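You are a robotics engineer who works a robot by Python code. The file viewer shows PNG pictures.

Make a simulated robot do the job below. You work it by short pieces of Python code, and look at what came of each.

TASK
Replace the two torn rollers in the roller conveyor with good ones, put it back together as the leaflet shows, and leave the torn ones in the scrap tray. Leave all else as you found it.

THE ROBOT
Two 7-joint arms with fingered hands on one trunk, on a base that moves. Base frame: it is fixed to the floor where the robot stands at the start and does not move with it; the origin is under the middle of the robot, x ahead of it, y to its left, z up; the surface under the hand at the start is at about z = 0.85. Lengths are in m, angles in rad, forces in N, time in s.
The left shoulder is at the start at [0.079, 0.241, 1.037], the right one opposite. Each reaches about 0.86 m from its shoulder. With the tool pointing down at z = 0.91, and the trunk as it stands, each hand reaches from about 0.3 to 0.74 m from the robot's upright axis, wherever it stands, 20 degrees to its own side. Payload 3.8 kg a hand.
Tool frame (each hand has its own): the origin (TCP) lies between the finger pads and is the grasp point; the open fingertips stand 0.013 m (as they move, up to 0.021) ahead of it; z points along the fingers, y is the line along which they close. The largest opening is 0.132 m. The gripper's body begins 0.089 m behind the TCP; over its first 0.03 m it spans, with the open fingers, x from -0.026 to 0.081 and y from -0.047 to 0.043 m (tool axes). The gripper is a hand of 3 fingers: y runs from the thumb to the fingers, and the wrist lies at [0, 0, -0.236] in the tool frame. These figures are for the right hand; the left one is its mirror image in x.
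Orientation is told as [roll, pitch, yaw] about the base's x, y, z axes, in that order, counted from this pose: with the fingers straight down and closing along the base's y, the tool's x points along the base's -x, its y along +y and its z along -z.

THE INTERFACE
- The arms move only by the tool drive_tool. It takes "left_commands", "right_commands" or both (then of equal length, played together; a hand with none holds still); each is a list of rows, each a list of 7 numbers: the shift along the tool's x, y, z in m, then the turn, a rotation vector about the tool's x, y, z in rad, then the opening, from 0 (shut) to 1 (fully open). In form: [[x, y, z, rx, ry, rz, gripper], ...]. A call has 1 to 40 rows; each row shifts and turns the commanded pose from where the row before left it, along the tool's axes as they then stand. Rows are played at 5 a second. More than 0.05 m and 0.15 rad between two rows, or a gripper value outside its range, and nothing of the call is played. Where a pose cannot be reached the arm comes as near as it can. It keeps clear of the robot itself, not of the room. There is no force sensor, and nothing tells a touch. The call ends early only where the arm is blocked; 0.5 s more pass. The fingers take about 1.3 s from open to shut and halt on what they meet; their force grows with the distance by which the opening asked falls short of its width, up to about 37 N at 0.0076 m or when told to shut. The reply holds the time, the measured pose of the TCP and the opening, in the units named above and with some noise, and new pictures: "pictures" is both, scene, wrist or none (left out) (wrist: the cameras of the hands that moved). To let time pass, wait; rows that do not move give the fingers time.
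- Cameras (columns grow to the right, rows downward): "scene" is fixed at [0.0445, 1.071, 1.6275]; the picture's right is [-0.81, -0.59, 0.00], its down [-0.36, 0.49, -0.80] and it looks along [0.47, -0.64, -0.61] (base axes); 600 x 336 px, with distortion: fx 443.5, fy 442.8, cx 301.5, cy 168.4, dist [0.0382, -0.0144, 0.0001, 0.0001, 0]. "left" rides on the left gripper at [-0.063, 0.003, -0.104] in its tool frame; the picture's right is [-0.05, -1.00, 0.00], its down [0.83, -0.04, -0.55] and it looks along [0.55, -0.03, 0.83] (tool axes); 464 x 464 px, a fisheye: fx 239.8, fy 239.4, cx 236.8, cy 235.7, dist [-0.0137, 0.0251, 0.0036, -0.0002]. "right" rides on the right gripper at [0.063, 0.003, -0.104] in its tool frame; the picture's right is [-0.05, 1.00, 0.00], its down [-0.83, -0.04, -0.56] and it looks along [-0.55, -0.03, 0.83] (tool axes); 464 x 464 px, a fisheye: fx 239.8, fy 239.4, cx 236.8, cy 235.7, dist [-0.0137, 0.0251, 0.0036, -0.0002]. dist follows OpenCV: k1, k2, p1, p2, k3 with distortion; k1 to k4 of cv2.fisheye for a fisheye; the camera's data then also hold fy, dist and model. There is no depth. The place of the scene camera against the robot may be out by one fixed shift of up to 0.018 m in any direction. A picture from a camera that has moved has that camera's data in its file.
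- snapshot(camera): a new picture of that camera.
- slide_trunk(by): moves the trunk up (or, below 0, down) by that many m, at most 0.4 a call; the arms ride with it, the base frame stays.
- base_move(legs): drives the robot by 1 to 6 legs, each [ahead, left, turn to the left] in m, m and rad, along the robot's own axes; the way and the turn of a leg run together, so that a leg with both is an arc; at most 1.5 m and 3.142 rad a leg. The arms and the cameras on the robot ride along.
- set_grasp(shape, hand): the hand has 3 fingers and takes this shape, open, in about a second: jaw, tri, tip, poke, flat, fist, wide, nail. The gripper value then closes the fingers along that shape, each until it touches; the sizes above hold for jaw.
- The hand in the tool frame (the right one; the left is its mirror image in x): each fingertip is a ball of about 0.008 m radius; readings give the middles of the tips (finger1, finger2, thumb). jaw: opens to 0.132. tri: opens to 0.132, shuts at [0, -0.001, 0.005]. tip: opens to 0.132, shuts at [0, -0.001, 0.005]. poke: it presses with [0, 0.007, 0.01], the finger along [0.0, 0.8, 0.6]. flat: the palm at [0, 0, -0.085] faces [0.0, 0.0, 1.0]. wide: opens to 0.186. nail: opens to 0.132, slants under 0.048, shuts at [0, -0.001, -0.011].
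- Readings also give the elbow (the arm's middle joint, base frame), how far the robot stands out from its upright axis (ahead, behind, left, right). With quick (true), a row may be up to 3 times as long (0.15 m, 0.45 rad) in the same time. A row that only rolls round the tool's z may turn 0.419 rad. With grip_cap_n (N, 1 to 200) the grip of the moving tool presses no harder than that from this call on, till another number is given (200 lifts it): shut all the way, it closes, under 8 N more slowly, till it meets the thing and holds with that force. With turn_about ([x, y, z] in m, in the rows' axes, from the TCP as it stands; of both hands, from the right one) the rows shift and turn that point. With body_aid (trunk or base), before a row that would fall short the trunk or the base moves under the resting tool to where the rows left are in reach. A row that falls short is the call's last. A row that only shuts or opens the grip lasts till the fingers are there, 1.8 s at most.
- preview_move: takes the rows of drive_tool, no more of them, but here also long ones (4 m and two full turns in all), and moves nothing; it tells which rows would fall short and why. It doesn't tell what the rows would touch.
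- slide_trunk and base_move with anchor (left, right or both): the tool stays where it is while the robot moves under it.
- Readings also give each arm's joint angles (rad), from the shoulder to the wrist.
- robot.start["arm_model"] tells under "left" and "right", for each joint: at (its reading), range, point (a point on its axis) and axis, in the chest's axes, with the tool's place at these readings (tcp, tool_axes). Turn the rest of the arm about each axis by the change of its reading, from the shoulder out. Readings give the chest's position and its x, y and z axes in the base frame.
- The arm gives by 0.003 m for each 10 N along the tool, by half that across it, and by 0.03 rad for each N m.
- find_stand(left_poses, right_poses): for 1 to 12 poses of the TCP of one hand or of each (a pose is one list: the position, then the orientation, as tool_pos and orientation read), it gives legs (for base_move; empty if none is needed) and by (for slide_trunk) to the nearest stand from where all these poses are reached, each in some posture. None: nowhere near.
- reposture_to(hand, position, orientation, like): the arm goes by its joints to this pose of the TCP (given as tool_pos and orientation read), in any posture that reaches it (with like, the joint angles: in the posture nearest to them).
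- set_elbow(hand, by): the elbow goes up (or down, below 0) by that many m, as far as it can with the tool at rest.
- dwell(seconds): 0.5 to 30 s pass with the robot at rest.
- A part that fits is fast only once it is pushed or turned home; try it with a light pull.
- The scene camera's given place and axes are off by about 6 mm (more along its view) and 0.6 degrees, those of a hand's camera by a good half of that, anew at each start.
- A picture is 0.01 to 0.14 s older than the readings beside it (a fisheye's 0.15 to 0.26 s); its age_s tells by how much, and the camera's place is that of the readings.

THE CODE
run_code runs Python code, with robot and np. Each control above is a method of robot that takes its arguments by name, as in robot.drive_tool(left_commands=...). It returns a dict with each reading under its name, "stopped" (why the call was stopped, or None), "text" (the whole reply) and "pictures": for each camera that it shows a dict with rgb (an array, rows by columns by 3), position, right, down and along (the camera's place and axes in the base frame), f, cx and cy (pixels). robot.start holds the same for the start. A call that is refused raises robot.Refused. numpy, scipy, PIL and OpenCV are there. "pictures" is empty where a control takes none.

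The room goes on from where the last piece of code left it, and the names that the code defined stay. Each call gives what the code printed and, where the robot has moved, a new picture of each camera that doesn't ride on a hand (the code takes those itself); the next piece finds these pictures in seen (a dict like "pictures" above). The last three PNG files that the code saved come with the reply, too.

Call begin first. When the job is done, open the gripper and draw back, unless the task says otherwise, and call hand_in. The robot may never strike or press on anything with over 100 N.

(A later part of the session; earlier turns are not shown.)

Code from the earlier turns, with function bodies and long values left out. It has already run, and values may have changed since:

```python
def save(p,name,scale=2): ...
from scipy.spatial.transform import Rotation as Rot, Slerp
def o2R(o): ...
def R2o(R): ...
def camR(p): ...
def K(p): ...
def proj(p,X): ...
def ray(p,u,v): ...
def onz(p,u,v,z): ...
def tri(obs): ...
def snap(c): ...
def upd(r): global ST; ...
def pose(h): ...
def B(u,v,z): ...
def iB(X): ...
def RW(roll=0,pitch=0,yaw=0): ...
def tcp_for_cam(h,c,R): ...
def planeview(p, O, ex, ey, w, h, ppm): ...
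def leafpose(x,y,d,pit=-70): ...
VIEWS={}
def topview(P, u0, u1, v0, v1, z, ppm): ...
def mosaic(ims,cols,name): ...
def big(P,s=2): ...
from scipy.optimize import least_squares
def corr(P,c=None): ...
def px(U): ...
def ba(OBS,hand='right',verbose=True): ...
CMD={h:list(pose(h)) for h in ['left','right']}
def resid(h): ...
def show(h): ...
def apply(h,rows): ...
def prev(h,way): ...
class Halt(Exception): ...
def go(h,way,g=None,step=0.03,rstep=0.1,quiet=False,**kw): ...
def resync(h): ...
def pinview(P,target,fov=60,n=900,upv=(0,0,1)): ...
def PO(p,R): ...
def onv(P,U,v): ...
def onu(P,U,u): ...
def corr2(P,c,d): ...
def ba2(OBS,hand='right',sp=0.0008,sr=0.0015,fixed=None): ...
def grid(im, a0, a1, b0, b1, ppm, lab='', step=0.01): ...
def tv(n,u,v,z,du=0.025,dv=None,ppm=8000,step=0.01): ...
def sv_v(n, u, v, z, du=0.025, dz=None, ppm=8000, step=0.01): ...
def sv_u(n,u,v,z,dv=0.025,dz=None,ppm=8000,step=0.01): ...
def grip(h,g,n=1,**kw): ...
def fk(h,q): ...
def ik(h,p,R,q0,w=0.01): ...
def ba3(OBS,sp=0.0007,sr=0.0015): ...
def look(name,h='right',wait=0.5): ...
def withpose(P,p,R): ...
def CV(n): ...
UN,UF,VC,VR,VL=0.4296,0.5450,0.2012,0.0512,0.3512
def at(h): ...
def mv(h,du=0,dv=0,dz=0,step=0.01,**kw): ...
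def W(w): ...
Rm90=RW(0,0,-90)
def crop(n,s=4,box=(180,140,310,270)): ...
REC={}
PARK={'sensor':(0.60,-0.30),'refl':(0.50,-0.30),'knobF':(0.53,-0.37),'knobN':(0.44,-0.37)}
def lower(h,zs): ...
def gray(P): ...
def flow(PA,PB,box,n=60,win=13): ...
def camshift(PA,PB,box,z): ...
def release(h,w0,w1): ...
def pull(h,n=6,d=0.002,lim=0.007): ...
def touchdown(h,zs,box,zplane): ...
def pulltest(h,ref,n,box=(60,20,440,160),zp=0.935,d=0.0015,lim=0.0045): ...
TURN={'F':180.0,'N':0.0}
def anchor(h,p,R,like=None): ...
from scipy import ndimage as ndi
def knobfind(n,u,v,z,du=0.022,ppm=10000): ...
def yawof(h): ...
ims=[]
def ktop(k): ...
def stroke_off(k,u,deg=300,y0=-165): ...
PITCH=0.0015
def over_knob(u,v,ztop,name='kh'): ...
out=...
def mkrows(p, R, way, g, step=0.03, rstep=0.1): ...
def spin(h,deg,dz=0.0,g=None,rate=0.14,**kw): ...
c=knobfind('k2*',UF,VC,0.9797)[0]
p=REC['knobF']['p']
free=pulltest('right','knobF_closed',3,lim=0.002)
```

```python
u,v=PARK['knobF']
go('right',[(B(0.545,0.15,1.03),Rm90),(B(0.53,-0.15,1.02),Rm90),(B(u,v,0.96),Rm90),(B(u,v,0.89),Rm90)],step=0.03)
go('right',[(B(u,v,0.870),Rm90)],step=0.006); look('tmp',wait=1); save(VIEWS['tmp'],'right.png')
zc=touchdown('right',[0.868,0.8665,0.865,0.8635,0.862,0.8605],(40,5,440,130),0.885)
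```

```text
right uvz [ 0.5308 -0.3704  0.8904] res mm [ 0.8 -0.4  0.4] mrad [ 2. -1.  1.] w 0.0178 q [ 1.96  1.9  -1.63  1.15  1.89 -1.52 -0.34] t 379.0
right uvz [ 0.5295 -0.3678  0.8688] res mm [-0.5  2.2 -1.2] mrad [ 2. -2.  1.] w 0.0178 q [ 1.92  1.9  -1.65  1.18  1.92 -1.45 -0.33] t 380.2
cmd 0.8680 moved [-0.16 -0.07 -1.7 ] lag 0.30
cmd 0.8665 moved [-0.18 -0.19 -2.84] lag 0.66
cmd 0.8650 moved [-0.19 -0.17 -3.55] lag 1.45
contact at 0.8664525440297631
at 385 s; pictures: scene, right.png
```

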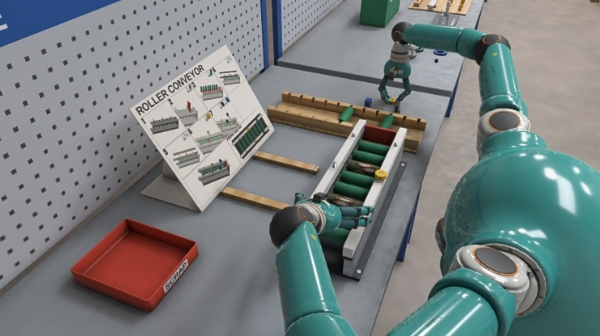

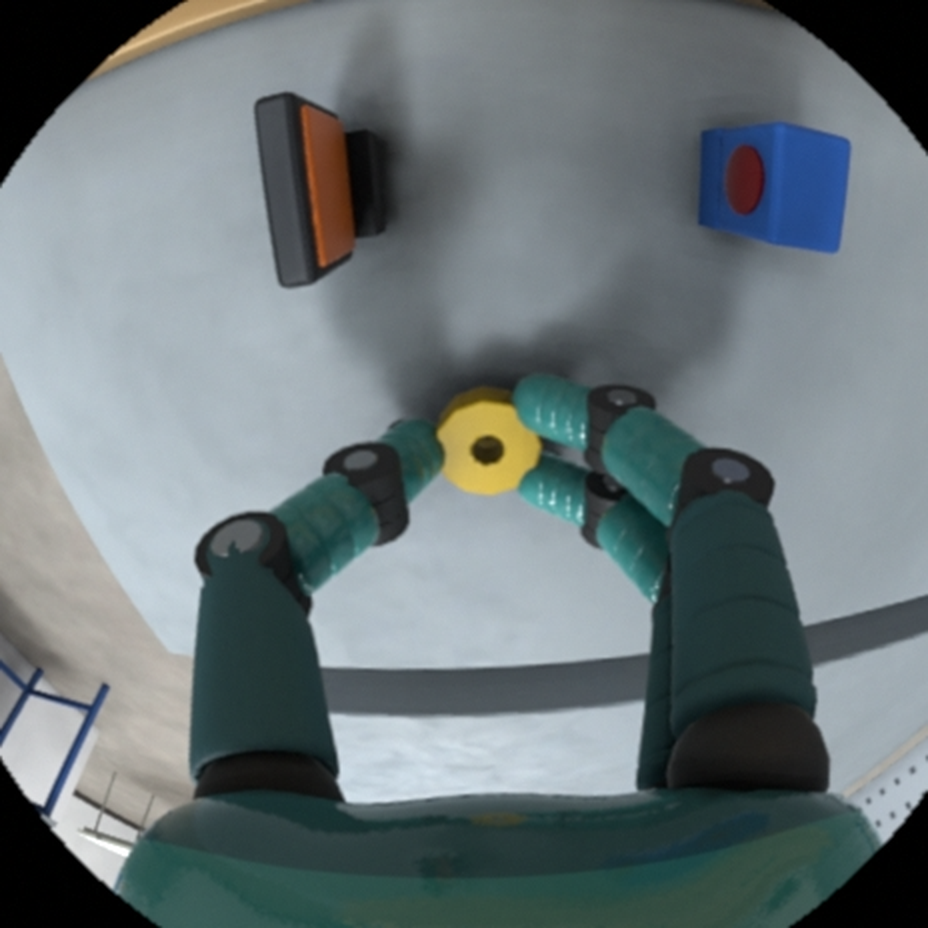

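```python
go('right',[(B(u,v,0.8656),None)],step=0.002); look('knobF_down')
release('right',0.017,0.045); look('knobF_rel')
REC['knobF']['park']=at('right').copy()
mv('right',dz=0.05,step=0.012); look('knobF_left')
mosaic([crop(n) for n in ['knobF_down','knobF_rel','knobF_left']],3,'m1.png')
go('right',[(B(0.5,-0.30,1.02),Rm90),(B(0.48,-0.05,1.03),Rm90),(B(UN+0.02,VC,1.02),Rm90),(B(UN,VC,1.0),Rm90)],step=0.035)
pz=B(UN,VC,0.975)
prev('right',[(pz,RW(0,0,a)) for a in (-165,-90,0,70,135)])
```

```text
right uvz [ 0.5308 -0.3705  0.8648] res mm [ 0.8 -0.5 -0.8] mrad [ 2. -2.  1.] w 0.0181 q [ 1.91  1.9  -1.66  1.17  1.92 -1.44 -0.34] t 385.2
w 0.0433
right uvz [ 0.5309 -0.3713  0.9154] res mm [ 0.9 -1.3 -0.2] mrad [ 0. -2.  1.] w 0.0434 q [ 1.97  1.9  -1.56  1.12  1.86 -1.59 -0.34] t 390.1
right uvz [0.4291 0.2024 0.9988] res mm [-0.5  1.2 -1.2] mrad [ 0. -4.  1.] w 0.0436 q [ 2.47  1.16 -1.26  2.24  2.16 -1.6   1.66] t 395.2
every row is in reach
at 395 s; pictures: scene, m1.png
```

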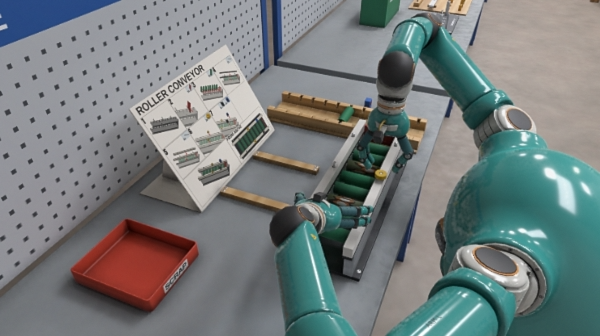

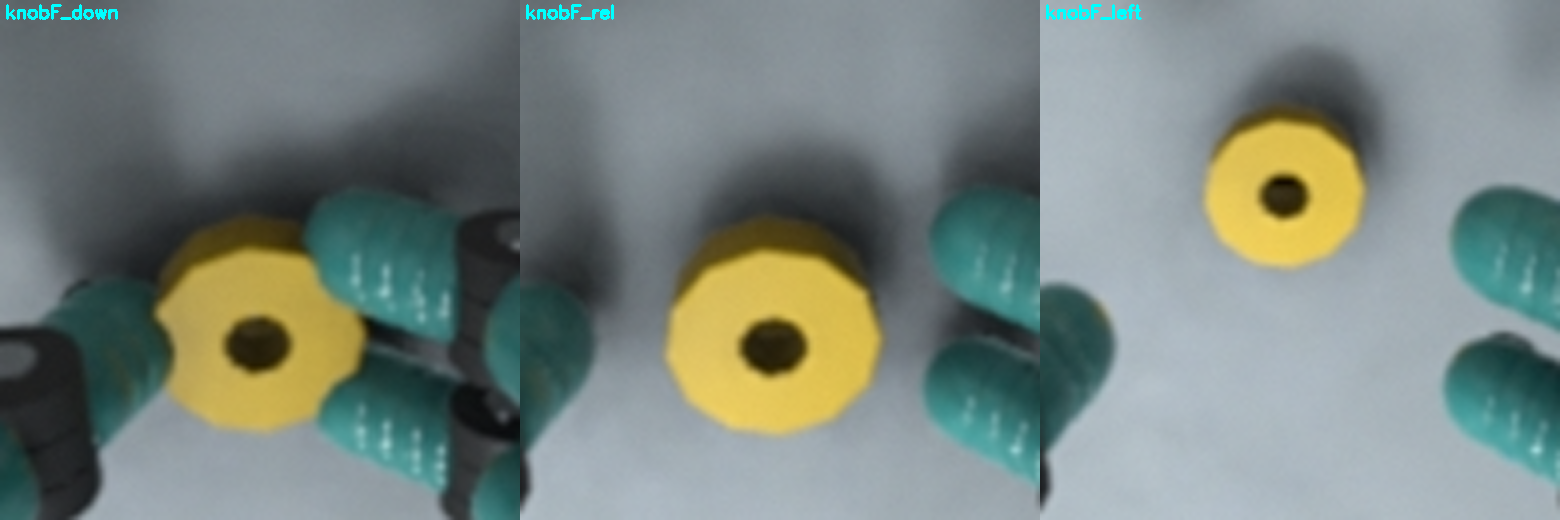

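```python
def stroke_off(k,u,deg=300,y0=-150,cap=22,test=True):
    h='right'; zt=ktop(k)
    y=yawof(h)
    if abs(y-y0)>0.5: spin(h,y0-y,quiet=True)
    c=over_knob(u,VC,zt); z=max(0.9742,zt+0.0003)
    assert np.linalg.norm(c-[u,VC])<0.005,c
    go(h,[(B(*c,z+0.01),None),(B(*c,z),None)],step=0.007,quiet=True); look('ka')
    f=knobfind('ka*',u,VC,zt); print('centre err mm',np.round((f[0]-c)*1000,1))
    grip(h,0,grip_cap_n=cap); look('kb')
    spin(h,deg,dz=max(0,ktop(k)+deg/360*PITCH+0.0003-z)); TURN[k]+=deg
    look('kc'); ims.clear()
    free=pulltest(h,'kc',3,lim=0.002) if test else False
    print('turned',TURN[k],'free',free)
    if not free:
        go(h,[(VIEWS['kc']['cmd'][0],None)],step=0.003,quiet=True)
        grip(h,W(0.045)); mv(h,dz=0.025,step=0.008,quiet=True)
    return free
out=[]
for i in range(2):
    free=stroke_off('N',UN,cap=25,test=False); look('ob','left')
    out+= [crop('kb',4,(195,175,295,275)),crop('kc',4,(195,175,295,275)),sv_v('ob',UN,VC,0.975,0.025,ppm=8000)]
mosaic(out,3,'m1.png')
```

```text
centre err mm [-0.  -0.9]
right g 0 w 0.018 tips [[11.5, 15.4, 5.1], [-12.6, 15.9, 4.3], [-0.4, -17.8, 4.5]]
right uvz [0.4308 0.2025 0.9751] res mm [1.6 0.7 0.9] mrad [-1. -6. -0.] w 0.0183 q [ 2.16  1.04 -0.93  2.27  2.05 -1.79 -2.38] t 410.7
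turned 300.0 free False
right g 0.341 w 0.045 tips [[12.2, 30.6, 4.2], [-11.6, 30.4, 5.0], [0.1, -32.2, 3.9]]
centre err mm [-0.4 -1.6]
right g 0 w 0.0195 tips [[12.6, 16.3, 4.5], [-11.9, 17.3, 4.8], [-0.2, -19.4, 3.3]]
right uvz [0.4319 0.2015 0.9739] res mm [ 2.3 -0.3 -1.6] mrad [-3.  1. -2.] w 0.0193 q [ 2.18  1.06 -0.95  2.26  2.06 -1.78 -2.4 ] t 436.0
turned 600.0 free False
right g 0.341 w 0.0455 tips [[11.9, 29.2, 4.9], [-12.1, 29.4, 4.7], [-0.1, -32.6, 3.8]]
at 440 s; pictures: scene, m1.png
```

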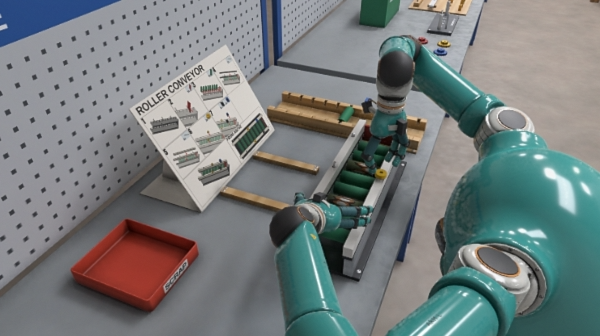

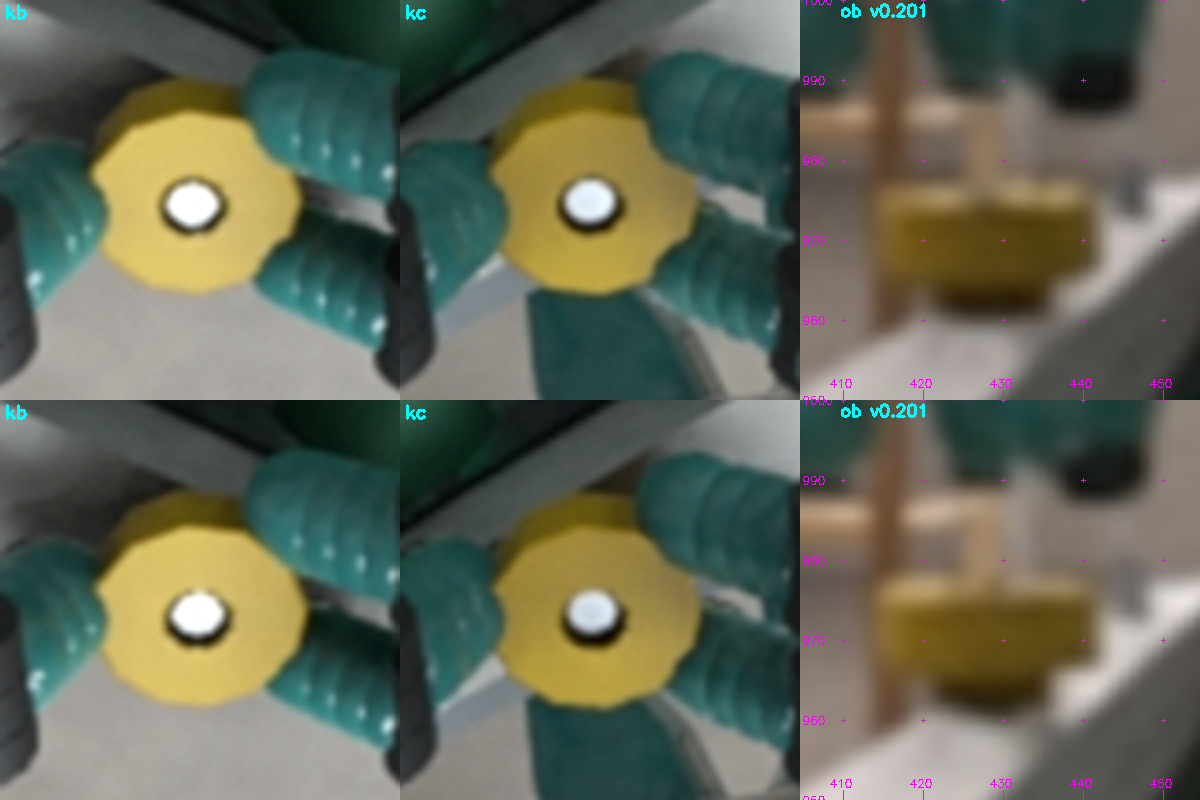

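```python
out=[]
for i in range(5):
    free=stroke_off('N',UN,cap=18,test=TURN['N']>=900); look('ob','left')
    out+= [crop('kc',4,(195,175,295,275)),sv_v('ob',UN,VC,0.975,0.025,ppm=8000)]
    if free: break
mosaic(out,4,'m1.png')
```

```text
centre err mm [ 0.7 -0.7]
right g 0 w 0.0205 tips [[11.9, 17.2, 4.4], [-12.0, 15.8, 5.1], [0.1, -18.3, 3.3]]
right uvz [0.4303 0.2026 0.9754] res mm [ 0.5  0.6 -1.4] mrad [ 2. -5.  6.] w 0.0194 q [ 2.15  1.05 -0.95  2.27  2.04 -1.76 -2.4 ] t 462.0
turned 900.0 free False
right g 0.341 w 0.0457 tips [[12.5, 29.8, 5.3], [-12.3, 31.0, 4.8], [0.1, -31.3, 3.7]]
centre err mm [ 1.4 -0.2]
right g 0 w 0.0203 tips [[12.2, 17.1, 5.0], [-12.1, 17.0, 5.5], [0.5, -19.0, 4.5]]
right uvz [0.4304 0.2038 0.9777] res mm [ 1.2  1.4 -0.3] mrad [-1. -3.  2.] w 0.0177 q [ 2.15  1.05 -0.95  2.27  2.05 -1.77 -2.4 ] t 487.8
cmd +1.5 moved [-0.04 -0.04  0.41] lag 1.1 w 0.0177
cmd +3.0 moved [-0.09 -0.07  0.63] lag 2.4 w 0.0176
resists
turned 1200.0 free False
right g 0.341 w 0.0449 tips [[11.8, 31.0, 5.6], [-12.0, 30.1, 5.7], [0.6, -31.5, 3.8]]
centre err mm [-0.2 -0.4]
right g 0 w 0.0204 tips [[11.8, 16.1, 4.8], [-11.8, 17.5, 5.2], [0.0, -19.2, 3.4]]
right uvz [0.4308 0.2024 0.979 ] res mm [ 0.8  0.3 -0.3] mrad [-4.  1.  5.] w 0.0212 q [ 2.15  1.05 -0.95  2.26  2.05 -1.77 -2.4 ] t 515.9
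cmd +1.5 moved [-0.44 -0.28  0.75] lag 0.7 w 0.0212
cmd +3.0 moved [-0.38 -0.24  1.61] lag 1.4 w 0.0212
cmd +4.5 moved [-0.29 -0.15  4.06] lag 0.4 w 0.0212
turned 1500.0 free True
at 520 s; pictures: scene, m1.png
```

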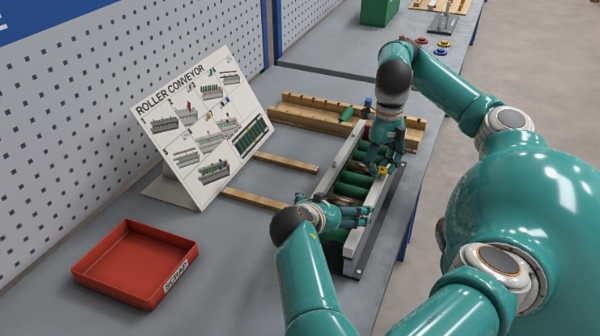

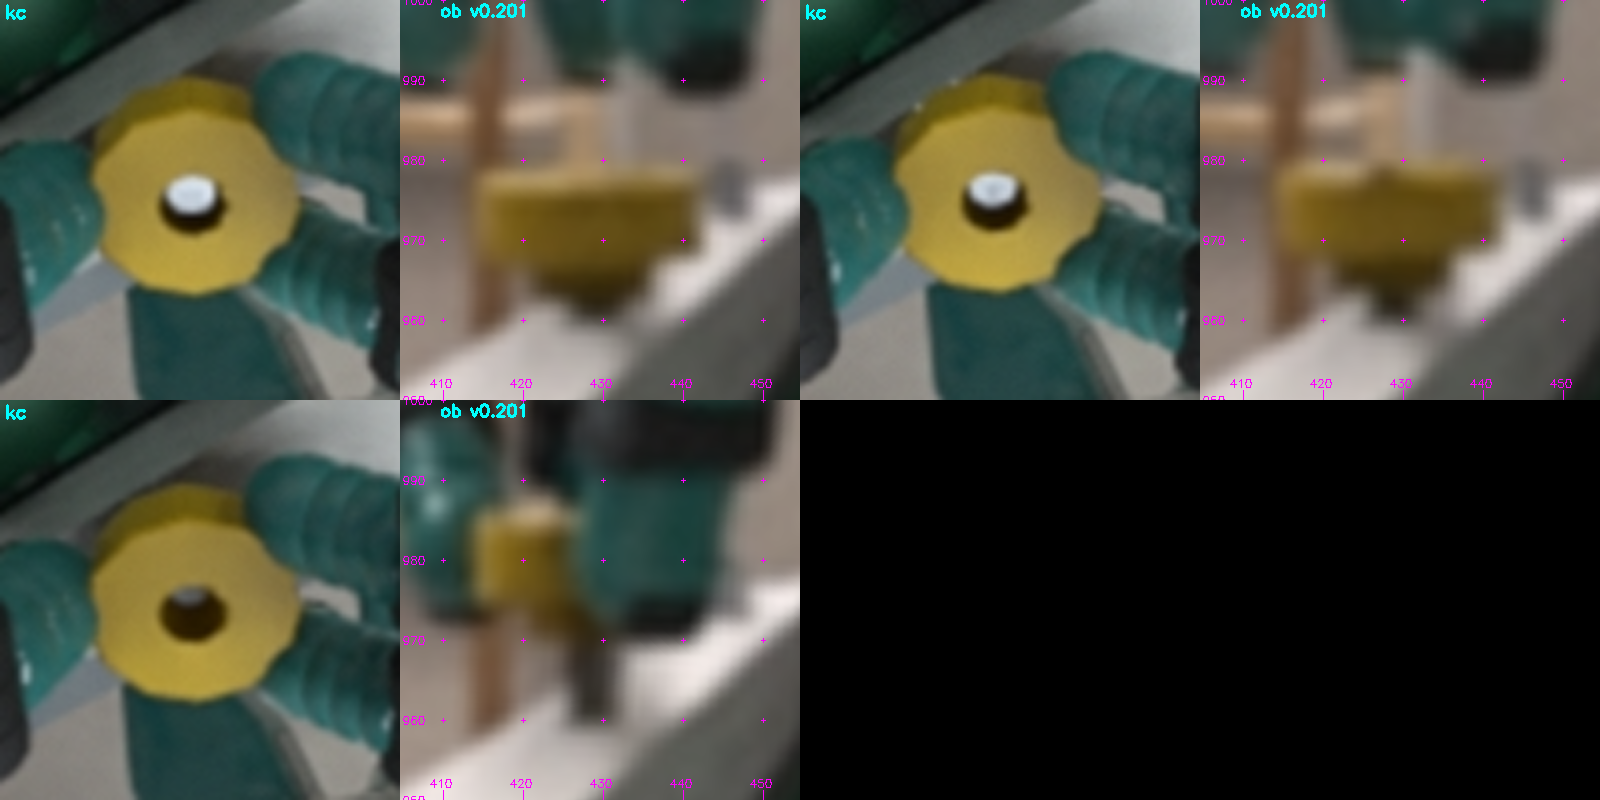

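```python
mv('right',dz=0.01,step=0.003,quiet=True); mv('right',dz=0.025,step=0.008,quiet=True); look('knobN_up')
spin('right',-240); look('knobN_up2')
u,v=PARK['knobN']
go('right',[(B(0.46,0.10,1.03),Rm90),(B(0.47,-0.15,1.02),Rm90),(B(u,v,0.96),Rm90),(B(u,v,0.89),Rm90)],step=0.03)
go('right',[(B(u,v,0.869),Rm90)],step=0.006); look('tmp',wait=1); save(VIEWS['tmp'],'right.png')
zc=touchdown('right',[0.867,0.8655,0.864,0.8625,0.861,0.8595],(230,30,400,150),0.875)
mosaic([crop(n) for n in ['knobN_up','knobN_up2','tmp']],3,'m1.png')
```

```text
right uvz [0.4305 0.2023 1.0185] res mm [ 0.5  0.2 -0.3] mrad [-0.  6.  8.] w 0.0202 q [ 2.63  1.18 -1.4   2.2   2.24 -1.55  1.57] t 529.2
right uvz [ 0.4411 -0.3676  0.8888] res mm [ 1.1  2.4 -1.2] mrad [-0.  4.  5.] w 0.0206 q [ 2.27  2.19 -1.85  1.46  1.76 -1.57 -0.3 ] t 535.0
right uvz [ 0.4417 -0.3706  0.8673] res mm [ 1.7 -0.6 -1.7] mrad [-0.  4.  5.] w 0.0206 q [ 2.25  2.18 -1.91  1.46  1.78 -1.49 -0.3 ] t 536.2
cmd 0.8670 moved [-0.47 -0.12 -0.77] lag 1.23
contact at 0.8682280607211676
at 539 s; pictures: scene, right.png, m1.png
```

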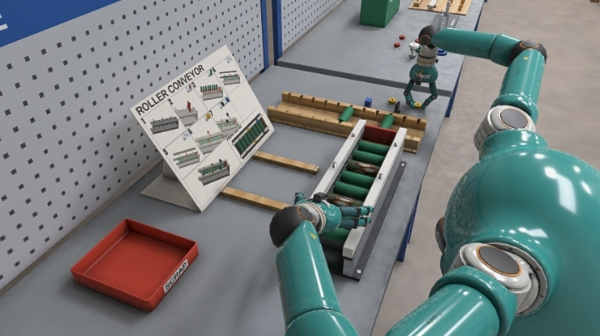

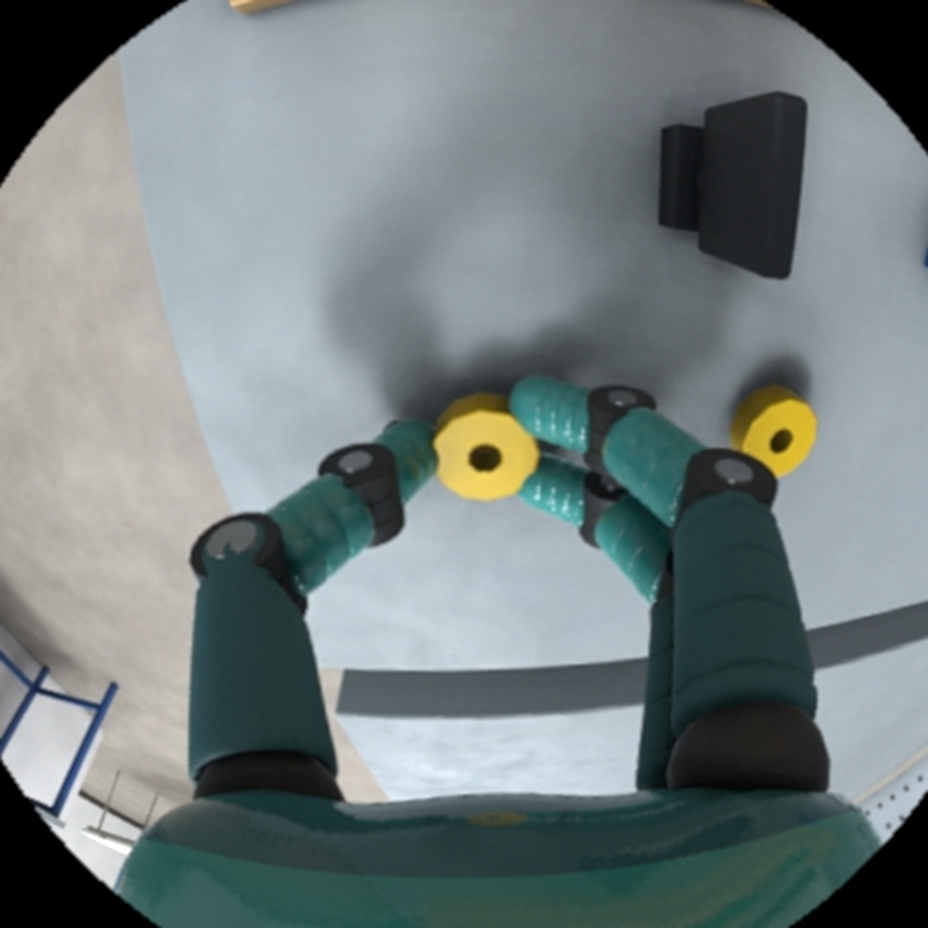

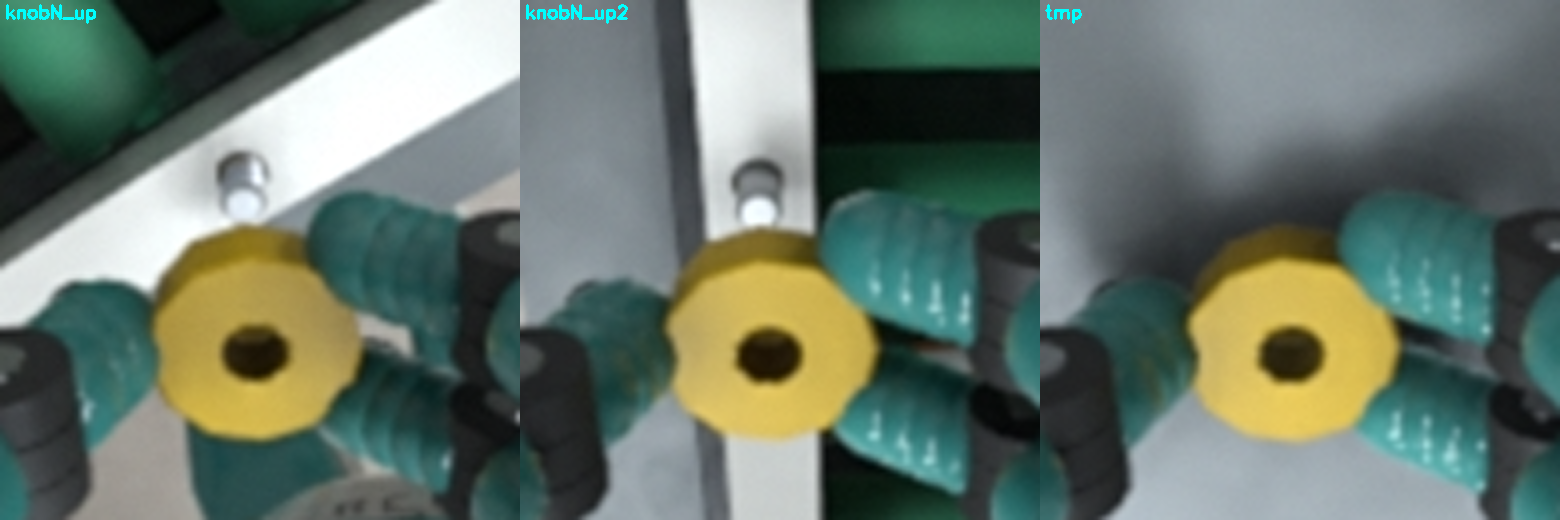

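```python
Ps=[look('tmp')]+lower('right',[0.8655,0.864,0.8625,0.861])
for P in Ps:
    a,b=flow(Ps[0],P,(320,30,415,150)); print(round(iB(P['cmd'][0])[2],4),np.round(np.median(b-a,0),2),len(a))
```

```text
cmd 0.8655 tool +0.0 cam +0.1
cmd 0.8640 tool +1.0 cam +1.1
cmd 0.8625 tool +0.5 cam +1.8
cmd 0.8610 tool +1.9 cam +3.1
0.867 [0. 0.] 18
0.8655 [1.44 0.09] 18
0.864 [1.68 0.35] 18
0.8625 [1.38 1.23] 18
0.861 [1.6  1.41] 18
at 543 s; pictures: scene
```

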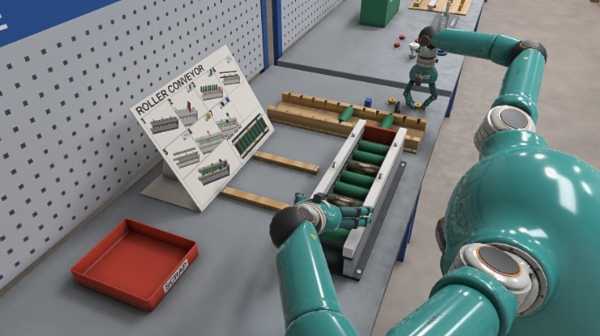

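```python
u,v=PARK['knobN']
go('right',[(B(u,v,0.8645),None)],step=0.002); look('knobN_down')
release('right',0.019,0.045); look('knobN_rel')
REC['knobN']=dict(park=at('right').copy())
mv('right',dz=0.06,step=0.012); look('knobN_left')
go('right',[(B(0.48,-0.30,1.02),Rm90),(B(0.52,-0.05,1.03),Rm90),(B(UF,VC-0.02,1.03),Rm90)],step=0.035,g=W(0.034))
anchor('right',B(UF,VC,1.02),Rm90)
go('right',[(B(UF,VC,0.99),Rm90)],step=0.01); look('railF_hover',wait=1)
save(VIEWS['railF_hover'],'right.png')
mosaic([tv('railF_hover*',UF,VC+0.04,0.9587,0.025,0.16,ppm=5000)],1,'m1.png')
mosaic([crop(n) for n in ['knobN_down','knobN_rel','knobN_left']],3,'m2.png')
for uu in (0.787,0.795):
    prev('right',[(B(UF,VC,1.03),Rm90),(B(0.70,VC,1.0),Rm90),(B(uu,VC,0.93),Rm90),(B(uu,VC,0.885),Rm90)])
```

```text
right uvz [ 0.4421 -0.369   0.8632] res mm [ 2.1  1.  -1.3] mrad [-0.  2.  5.] w 0.0201 q [ 2.24  2.18 -1.92  1.46  1.78 -1.48 -0.3 ] t 543.6
w 0.047
right uvz [ 0.4409 -0.3702  0.9239] res mm [ 1.  -0.2 -0.6] mrad [-2.  2.  5.] w 0.0447 q [ 2.27  2.18 -1.74  1.42  1.75 -1.68 -0.31] t 548.4
right uvz [0.5459 0.182  1.0302] res mm [0.9 0.8 0.2] mrad [-4.  4.  5.] w 0.0334 q [ 2.53  1.14 -1.46  1.82  2.11 -1.68  1.24] t 553.1
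right uvz [0.5455 0.2001 1.0195] res mm [ 0.5 -1.1 -0.5] mrad [-4.  2.  5.] w 0.0334 q [ 2.54  1.09 -1.49  1.83  2.11 -1.63  1.27] t 553.9
right uvz [0.5445 0.2022 0.9894] res mm [-0.5  1.  -0.6] mrad [-2.  2.  5.] w 0.0334 q [ 2.5   1.1  -1.5   1.88  2.06 -1.57  1.3 ] t 554.8
every row is in reach
right hand would fall short: row 3 (row 3: the arm is stretched; short by 0.006 m and 0.0 rad; another posture of the arm reaches the last pose; with body_aid the robot looks for a place from which the rows are in reach)
at 556 s; pictures: scene, right.png, m1.png, m2.png
```

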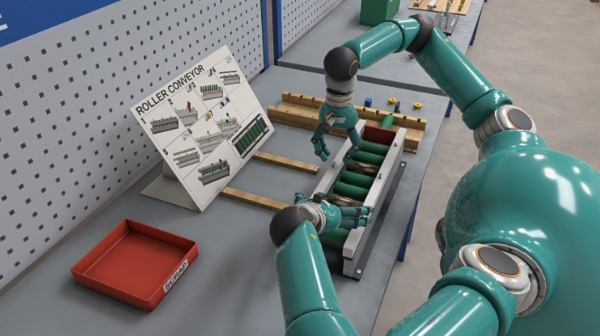

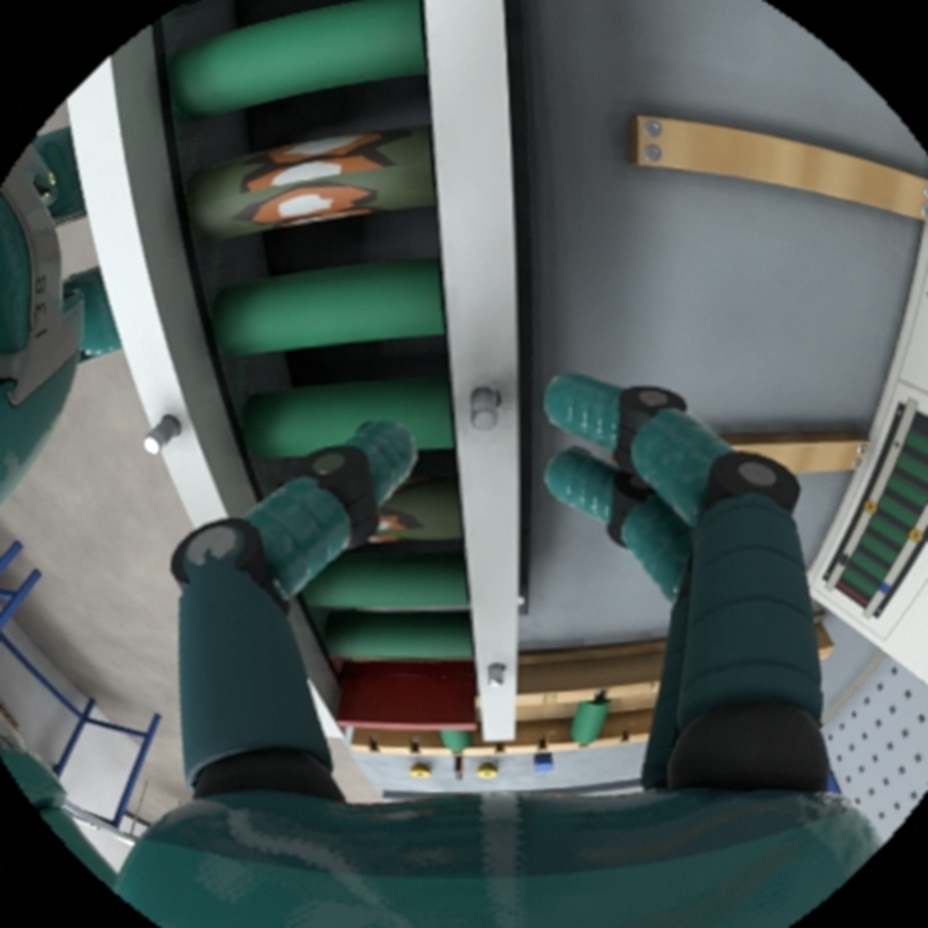

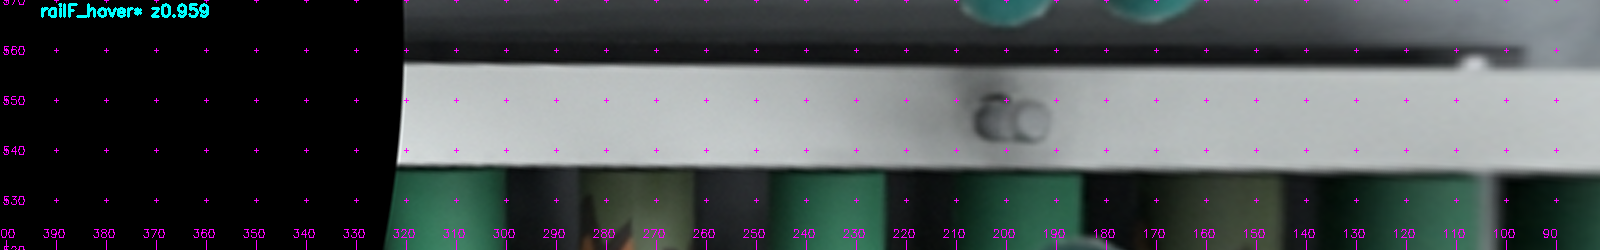

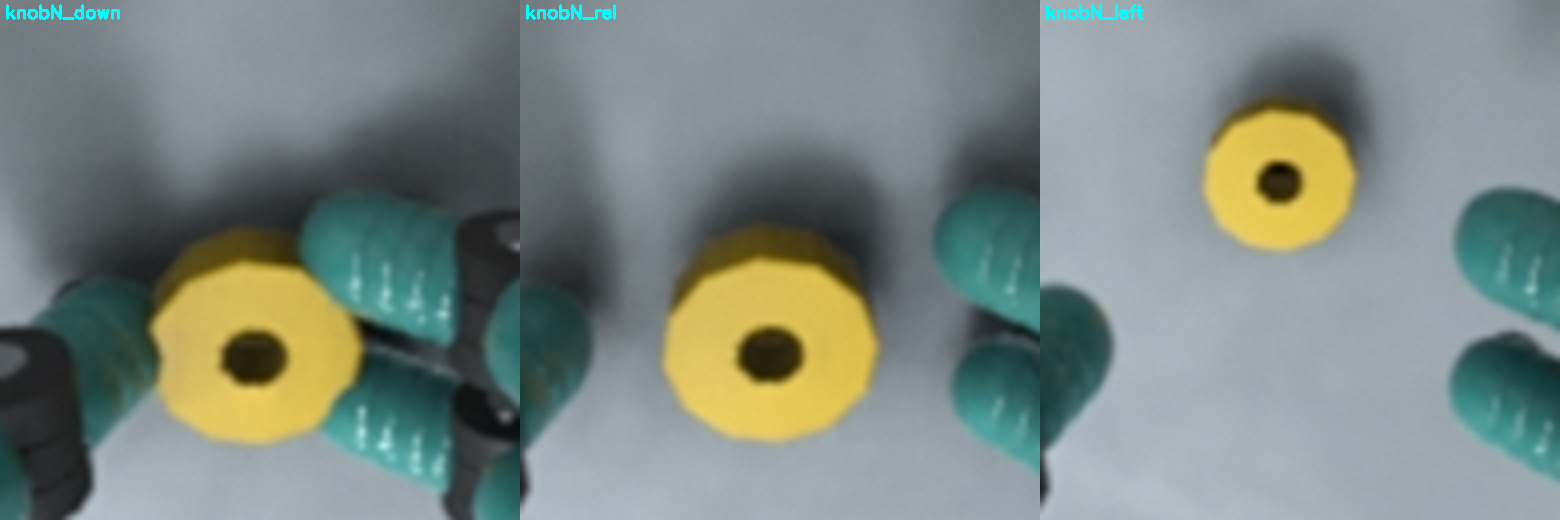

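```python
go('left',[(B(0.487,0.51,0.997),RW(0,60,90)),(B(0.487,0.51,0.975),RW(0,55,90))],step=0.02)
def linefit(n,u,z,vs,half=0.010,sign=1,search=0.005,ppm=5000):
    # centre line of a bar whose top face lies at height z; sign=1 bright bar, -1 dark bar
    P=CV(n); du=half+search+0.004; out=[]
    for v in vs:
        im=topview(P,u-du,u+du,v-0.005,v+0.005,z,ppm).astype(float).mean(2).mean(1)[::-1]
        us=u-du+(np.arange(len(im))+.5)/ppm; g=np.gradient(ndi.gaussian_filter1d(im,1.5))*sign
        e=[]
        for c,s in ((u-half,1),(u+half,-1)):
            k=np.where(abs(us-c)<search)[0]; i=k[np.argmax(s*g[k])]; a,b,cc=s*g[i-1:i+2]
            e.append(us[i]+0.5*(a-cc)/(a-2*b+cc-1e-9)/ppm)
        out.append((v,(e[0]+e[1])/2,e[1]-e[0]))
    out=np.array(out); vc=iB(VIEWS[n.rstrip('*')]['cmd'][0])[1]
    s=least_squares(lambda x:x[0]+x[1]*(out[:,0]-vc)-out[:,1],[u,0],loss='soft_l1',f_scale=0.0002,x_scale=0.001)
    print(n,'u %.4f slope %.1f mrad'%(s.x[0],s.x[1]*1000),'width',np.round(out[:,2]*1000,1),'res',np.round(s.fun*1000,1))
    return s.x
VS=[0.30,0.28,0.26,0.24,0.225,0.16,0.14,0.12,0.09,0.07,0.02]
x=linefit('railF_hover*',UF,0.9587,VS)
Ry=RW(0,0,-90-np.degrees(x[1])); pg=(x[0]+0.0007,VC,0.9535)
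go('right',[(B(pg[0],pg[1],0.975),Ry),(B(*pg),Ry)],step=0.007); look('railF_open',wait=1)
VS=[0.29,0.275,0.26,0.245,0.16,0.14,0.12,0.09,0.07,0.02]
x=linefit('railF_open*',UF,0.9587,VS)
save(VIEWS['railF_open'],'right.png')
mosaic([tv('railF_open*',UF,VC,0.9587,0.03,0.05,ppm=10000)],1,'m1.png')
```

```text
left uvz [0.485  0.5119 0.9772] res mm [-2.   1.9  2.2] mrad [-3. -3.  4.] w 0.1316 q [ 2.09  2.02 -1.57  2.16 -0.41  1.03  0.25] t 557.9
railF_hover* u 0.5465 slope 6.2 mrad width [20.2 20.3 20.2 20.3 20.3 20.5 20.7 20.8 20.4 20.4 23.2] res [ 0.   0.   0.   0.1 -0.  -0.1 -0.  -0.1 -0.  -0.1  1.2]
right uvz [0.5469 0.2012 0.9524] res mm [-0.3  0.  -1.1] mrad [ 1. -0.  2.] w 0.0334 q [ 2.45  1.09 -1.55  1.93  2.   -1.49  1.32] t 559.7
railF_open* u 0.5456 slope 3.5 mrad width [20.2 20.2 20.2 20.2 20.4 20.5 20.1 20.6 20.8 20.8] res [ 0.   0.  -0.   0.  -0.   0.1 -0.  -0.1 -0.   0.1]
at 561 s; pictures: scene, right.png, m1.png
```

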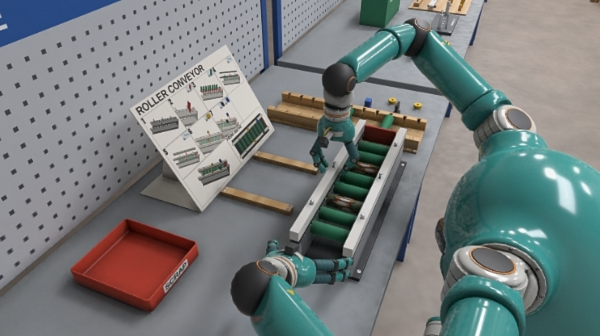

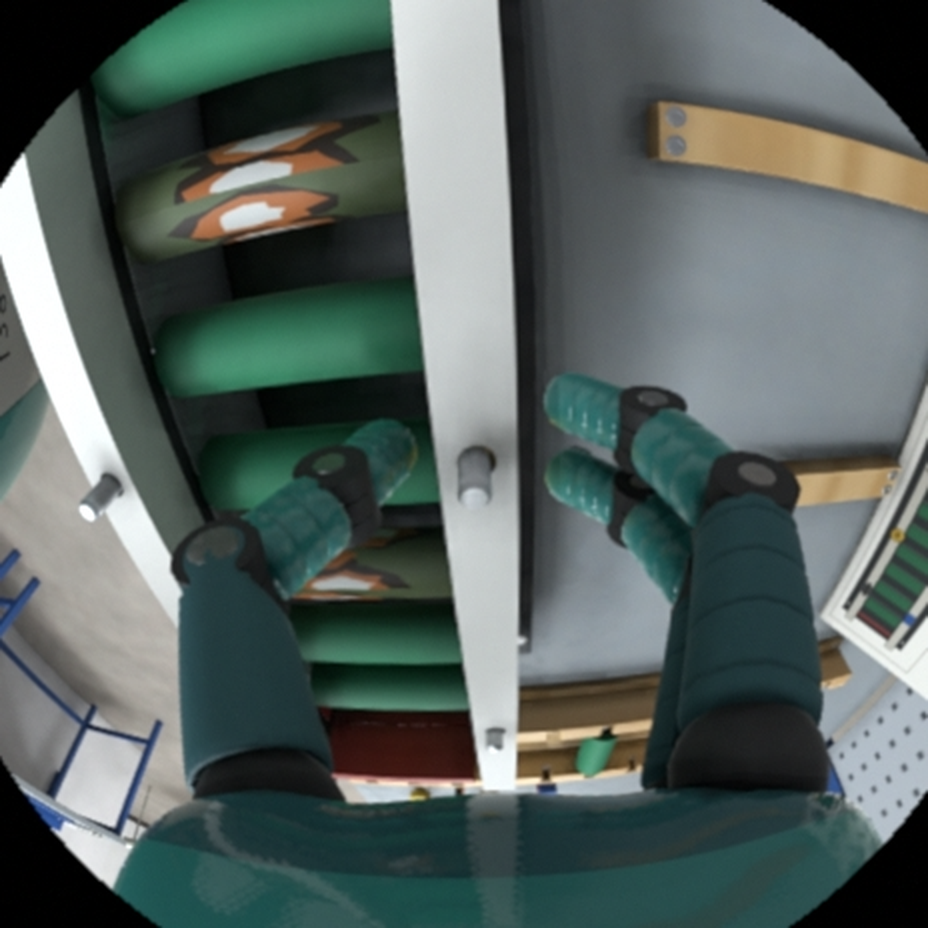

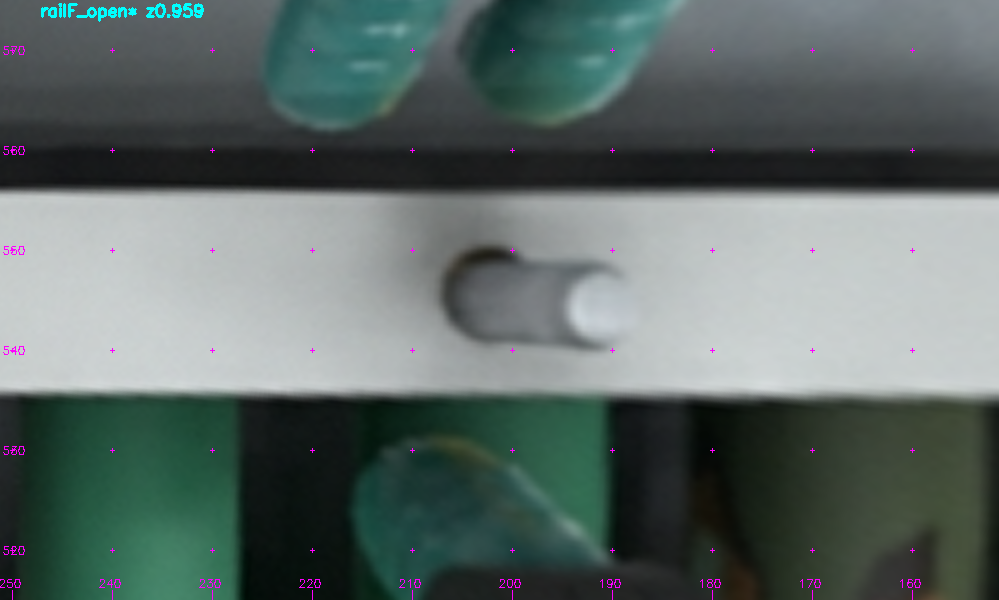

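```python
pg=(0.5463,VC,0.9535); Ry=RW(0,0,-90.25)
REC['railF']=dict(p=pg,R=Ry)
go('right',[(B(*pg),Ry)],step=0.003)
grip('right',0,grip_cap_n=28); look('railF_closed'); look('ob_railF0','left'); linefit('railF_closed*',UF,0.9587,VS)
ims.clear()
free=pulltest('right','railF_closed',5,box=(40,20,190,170),zp=0.93,d=0.002,lim=0.006)
look('ob','left')
mosaic([pinview(VIEWS[n],B(UF,0.40,0.95),40,700) for n in ['ob_railF0','ob']],2,'m1.png')
```

```text
right uvz [0.5466 0.1996 0.953 ] res mm [ 0.3 -1.6 -0.5] mrad [ 1. -0. -0.] w 0.0334 q [ 2.45  1.1  -1.55  1.93  2.   -1.49  1.32] t 561.1
right g 0 w 0.0146 tips [[11.0, 15.9, 4.5], [-12.3, 14.3, 4.9], [-0.2, -16.4, 4.0]]
railF_closed* u 0.5458 slope 1.1 mrad width [20.3 20.3 20.3 20.4 20.5 20.6 20.4 20.6 20.9 20.8] res [ 0.  -0.   0.   0.  -0.   0.  -0.1 -0.1  0.   0.1]
cmd +2.0 moved [-0.7   0.29  1.35] lag 0.7 w 0.014
cmd +4.0 moved [-0.66  0.16  3.4 ] lag 0.6 w 0.014
cmd +6.0 moved [-0.15  0.02  6.1 ] lag -0.1 w 0.014
cmd +8.0 moved [-0.26  0.22  8.63] lag -0.6 w 0.014
cmd +10.0 moved [-1.1   0.46  7.67] lag 2.3 w 0.0139
at 570 s; pictures: scene, m1.png
```

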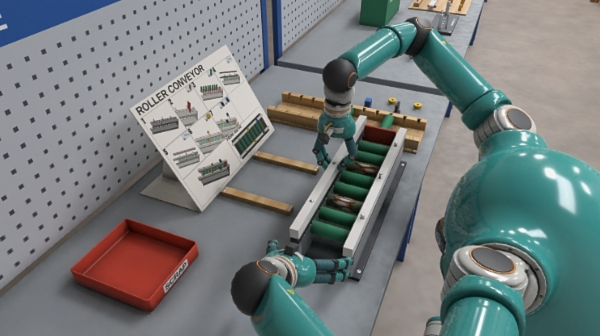

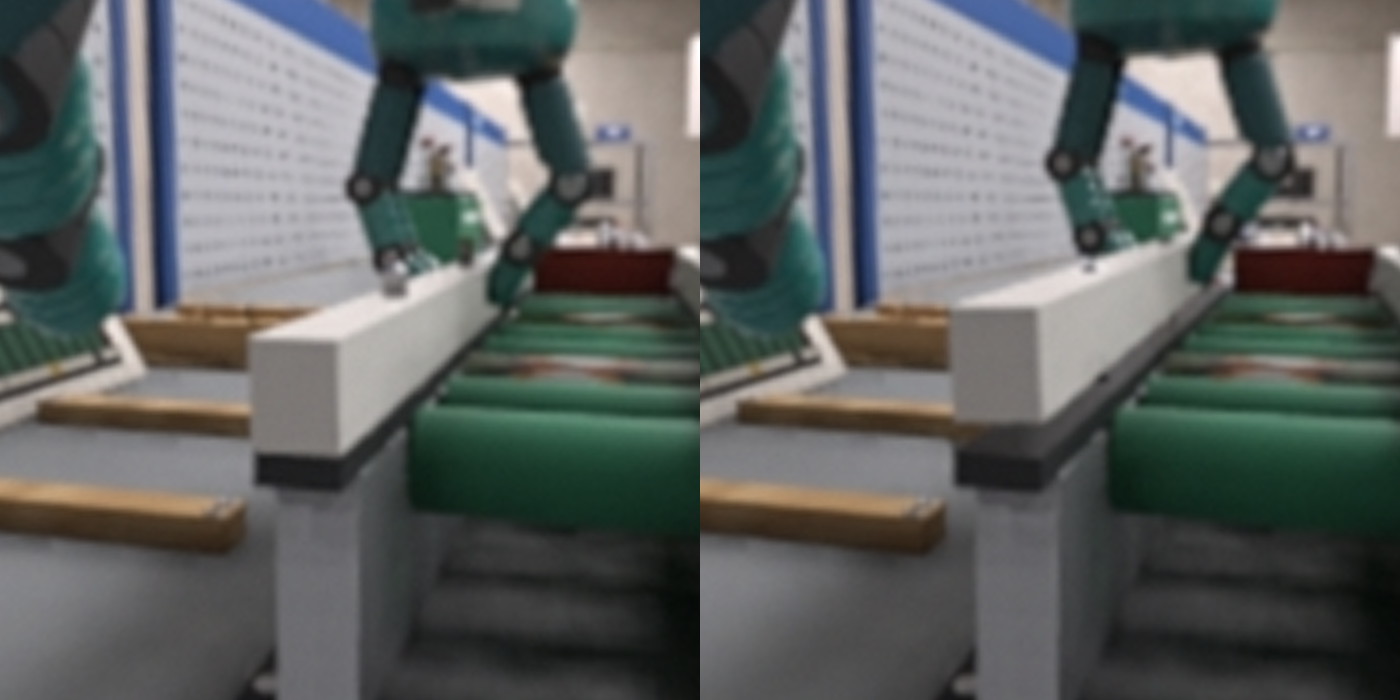

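```python
out=[]
for dz in [0.016,0.022,0.028,0.034,0.040,0.046]:
    go('right',[(B(pg[0],pg[1],pg[2]+dz),Ry)],step=0.002)
    if resid('right')[0][2]<-0.005: print('binding'); break
    look('railF_up%d'%round(dz*1000)); look('ob','left'); out.append(sv_v('ob',UF,0.446,0.975,0.025,0.05,ppm=6000))
mosaic(out,6,'m1.png'); save(look('tmp'),'right.png')
```

```text
right uvz [0.5461 0.201  0.9691] res mm [-0.2 -0.2 -0.4] mrad [-1.  2. -0.] w 0.0147 q [ 2.47  1.1  -1.53  1.91  2.03 -1.53  1.31] t 570.9
right uvz [0.5464 0.2014 0.974 ] res mm [ 0.1  0.2 -1.5] mrad [-5.  3.  2.] w 0.0147 q [ 2.48  1.09 -1.53  1.9   2.04 -1.54  1.31] t 572.8
right uvz [0.5467 0.2003 0.9744] res mm [ 0.4 -0.9 -7.1] mrad [-5.  5.  2.] w 0.0129 q [ 2.48  1.09 -1.52  1.9   2.04 -1.55  1.31] t 574.8
binding
at 575 s; pictures: scene, m1.png, right.png
```

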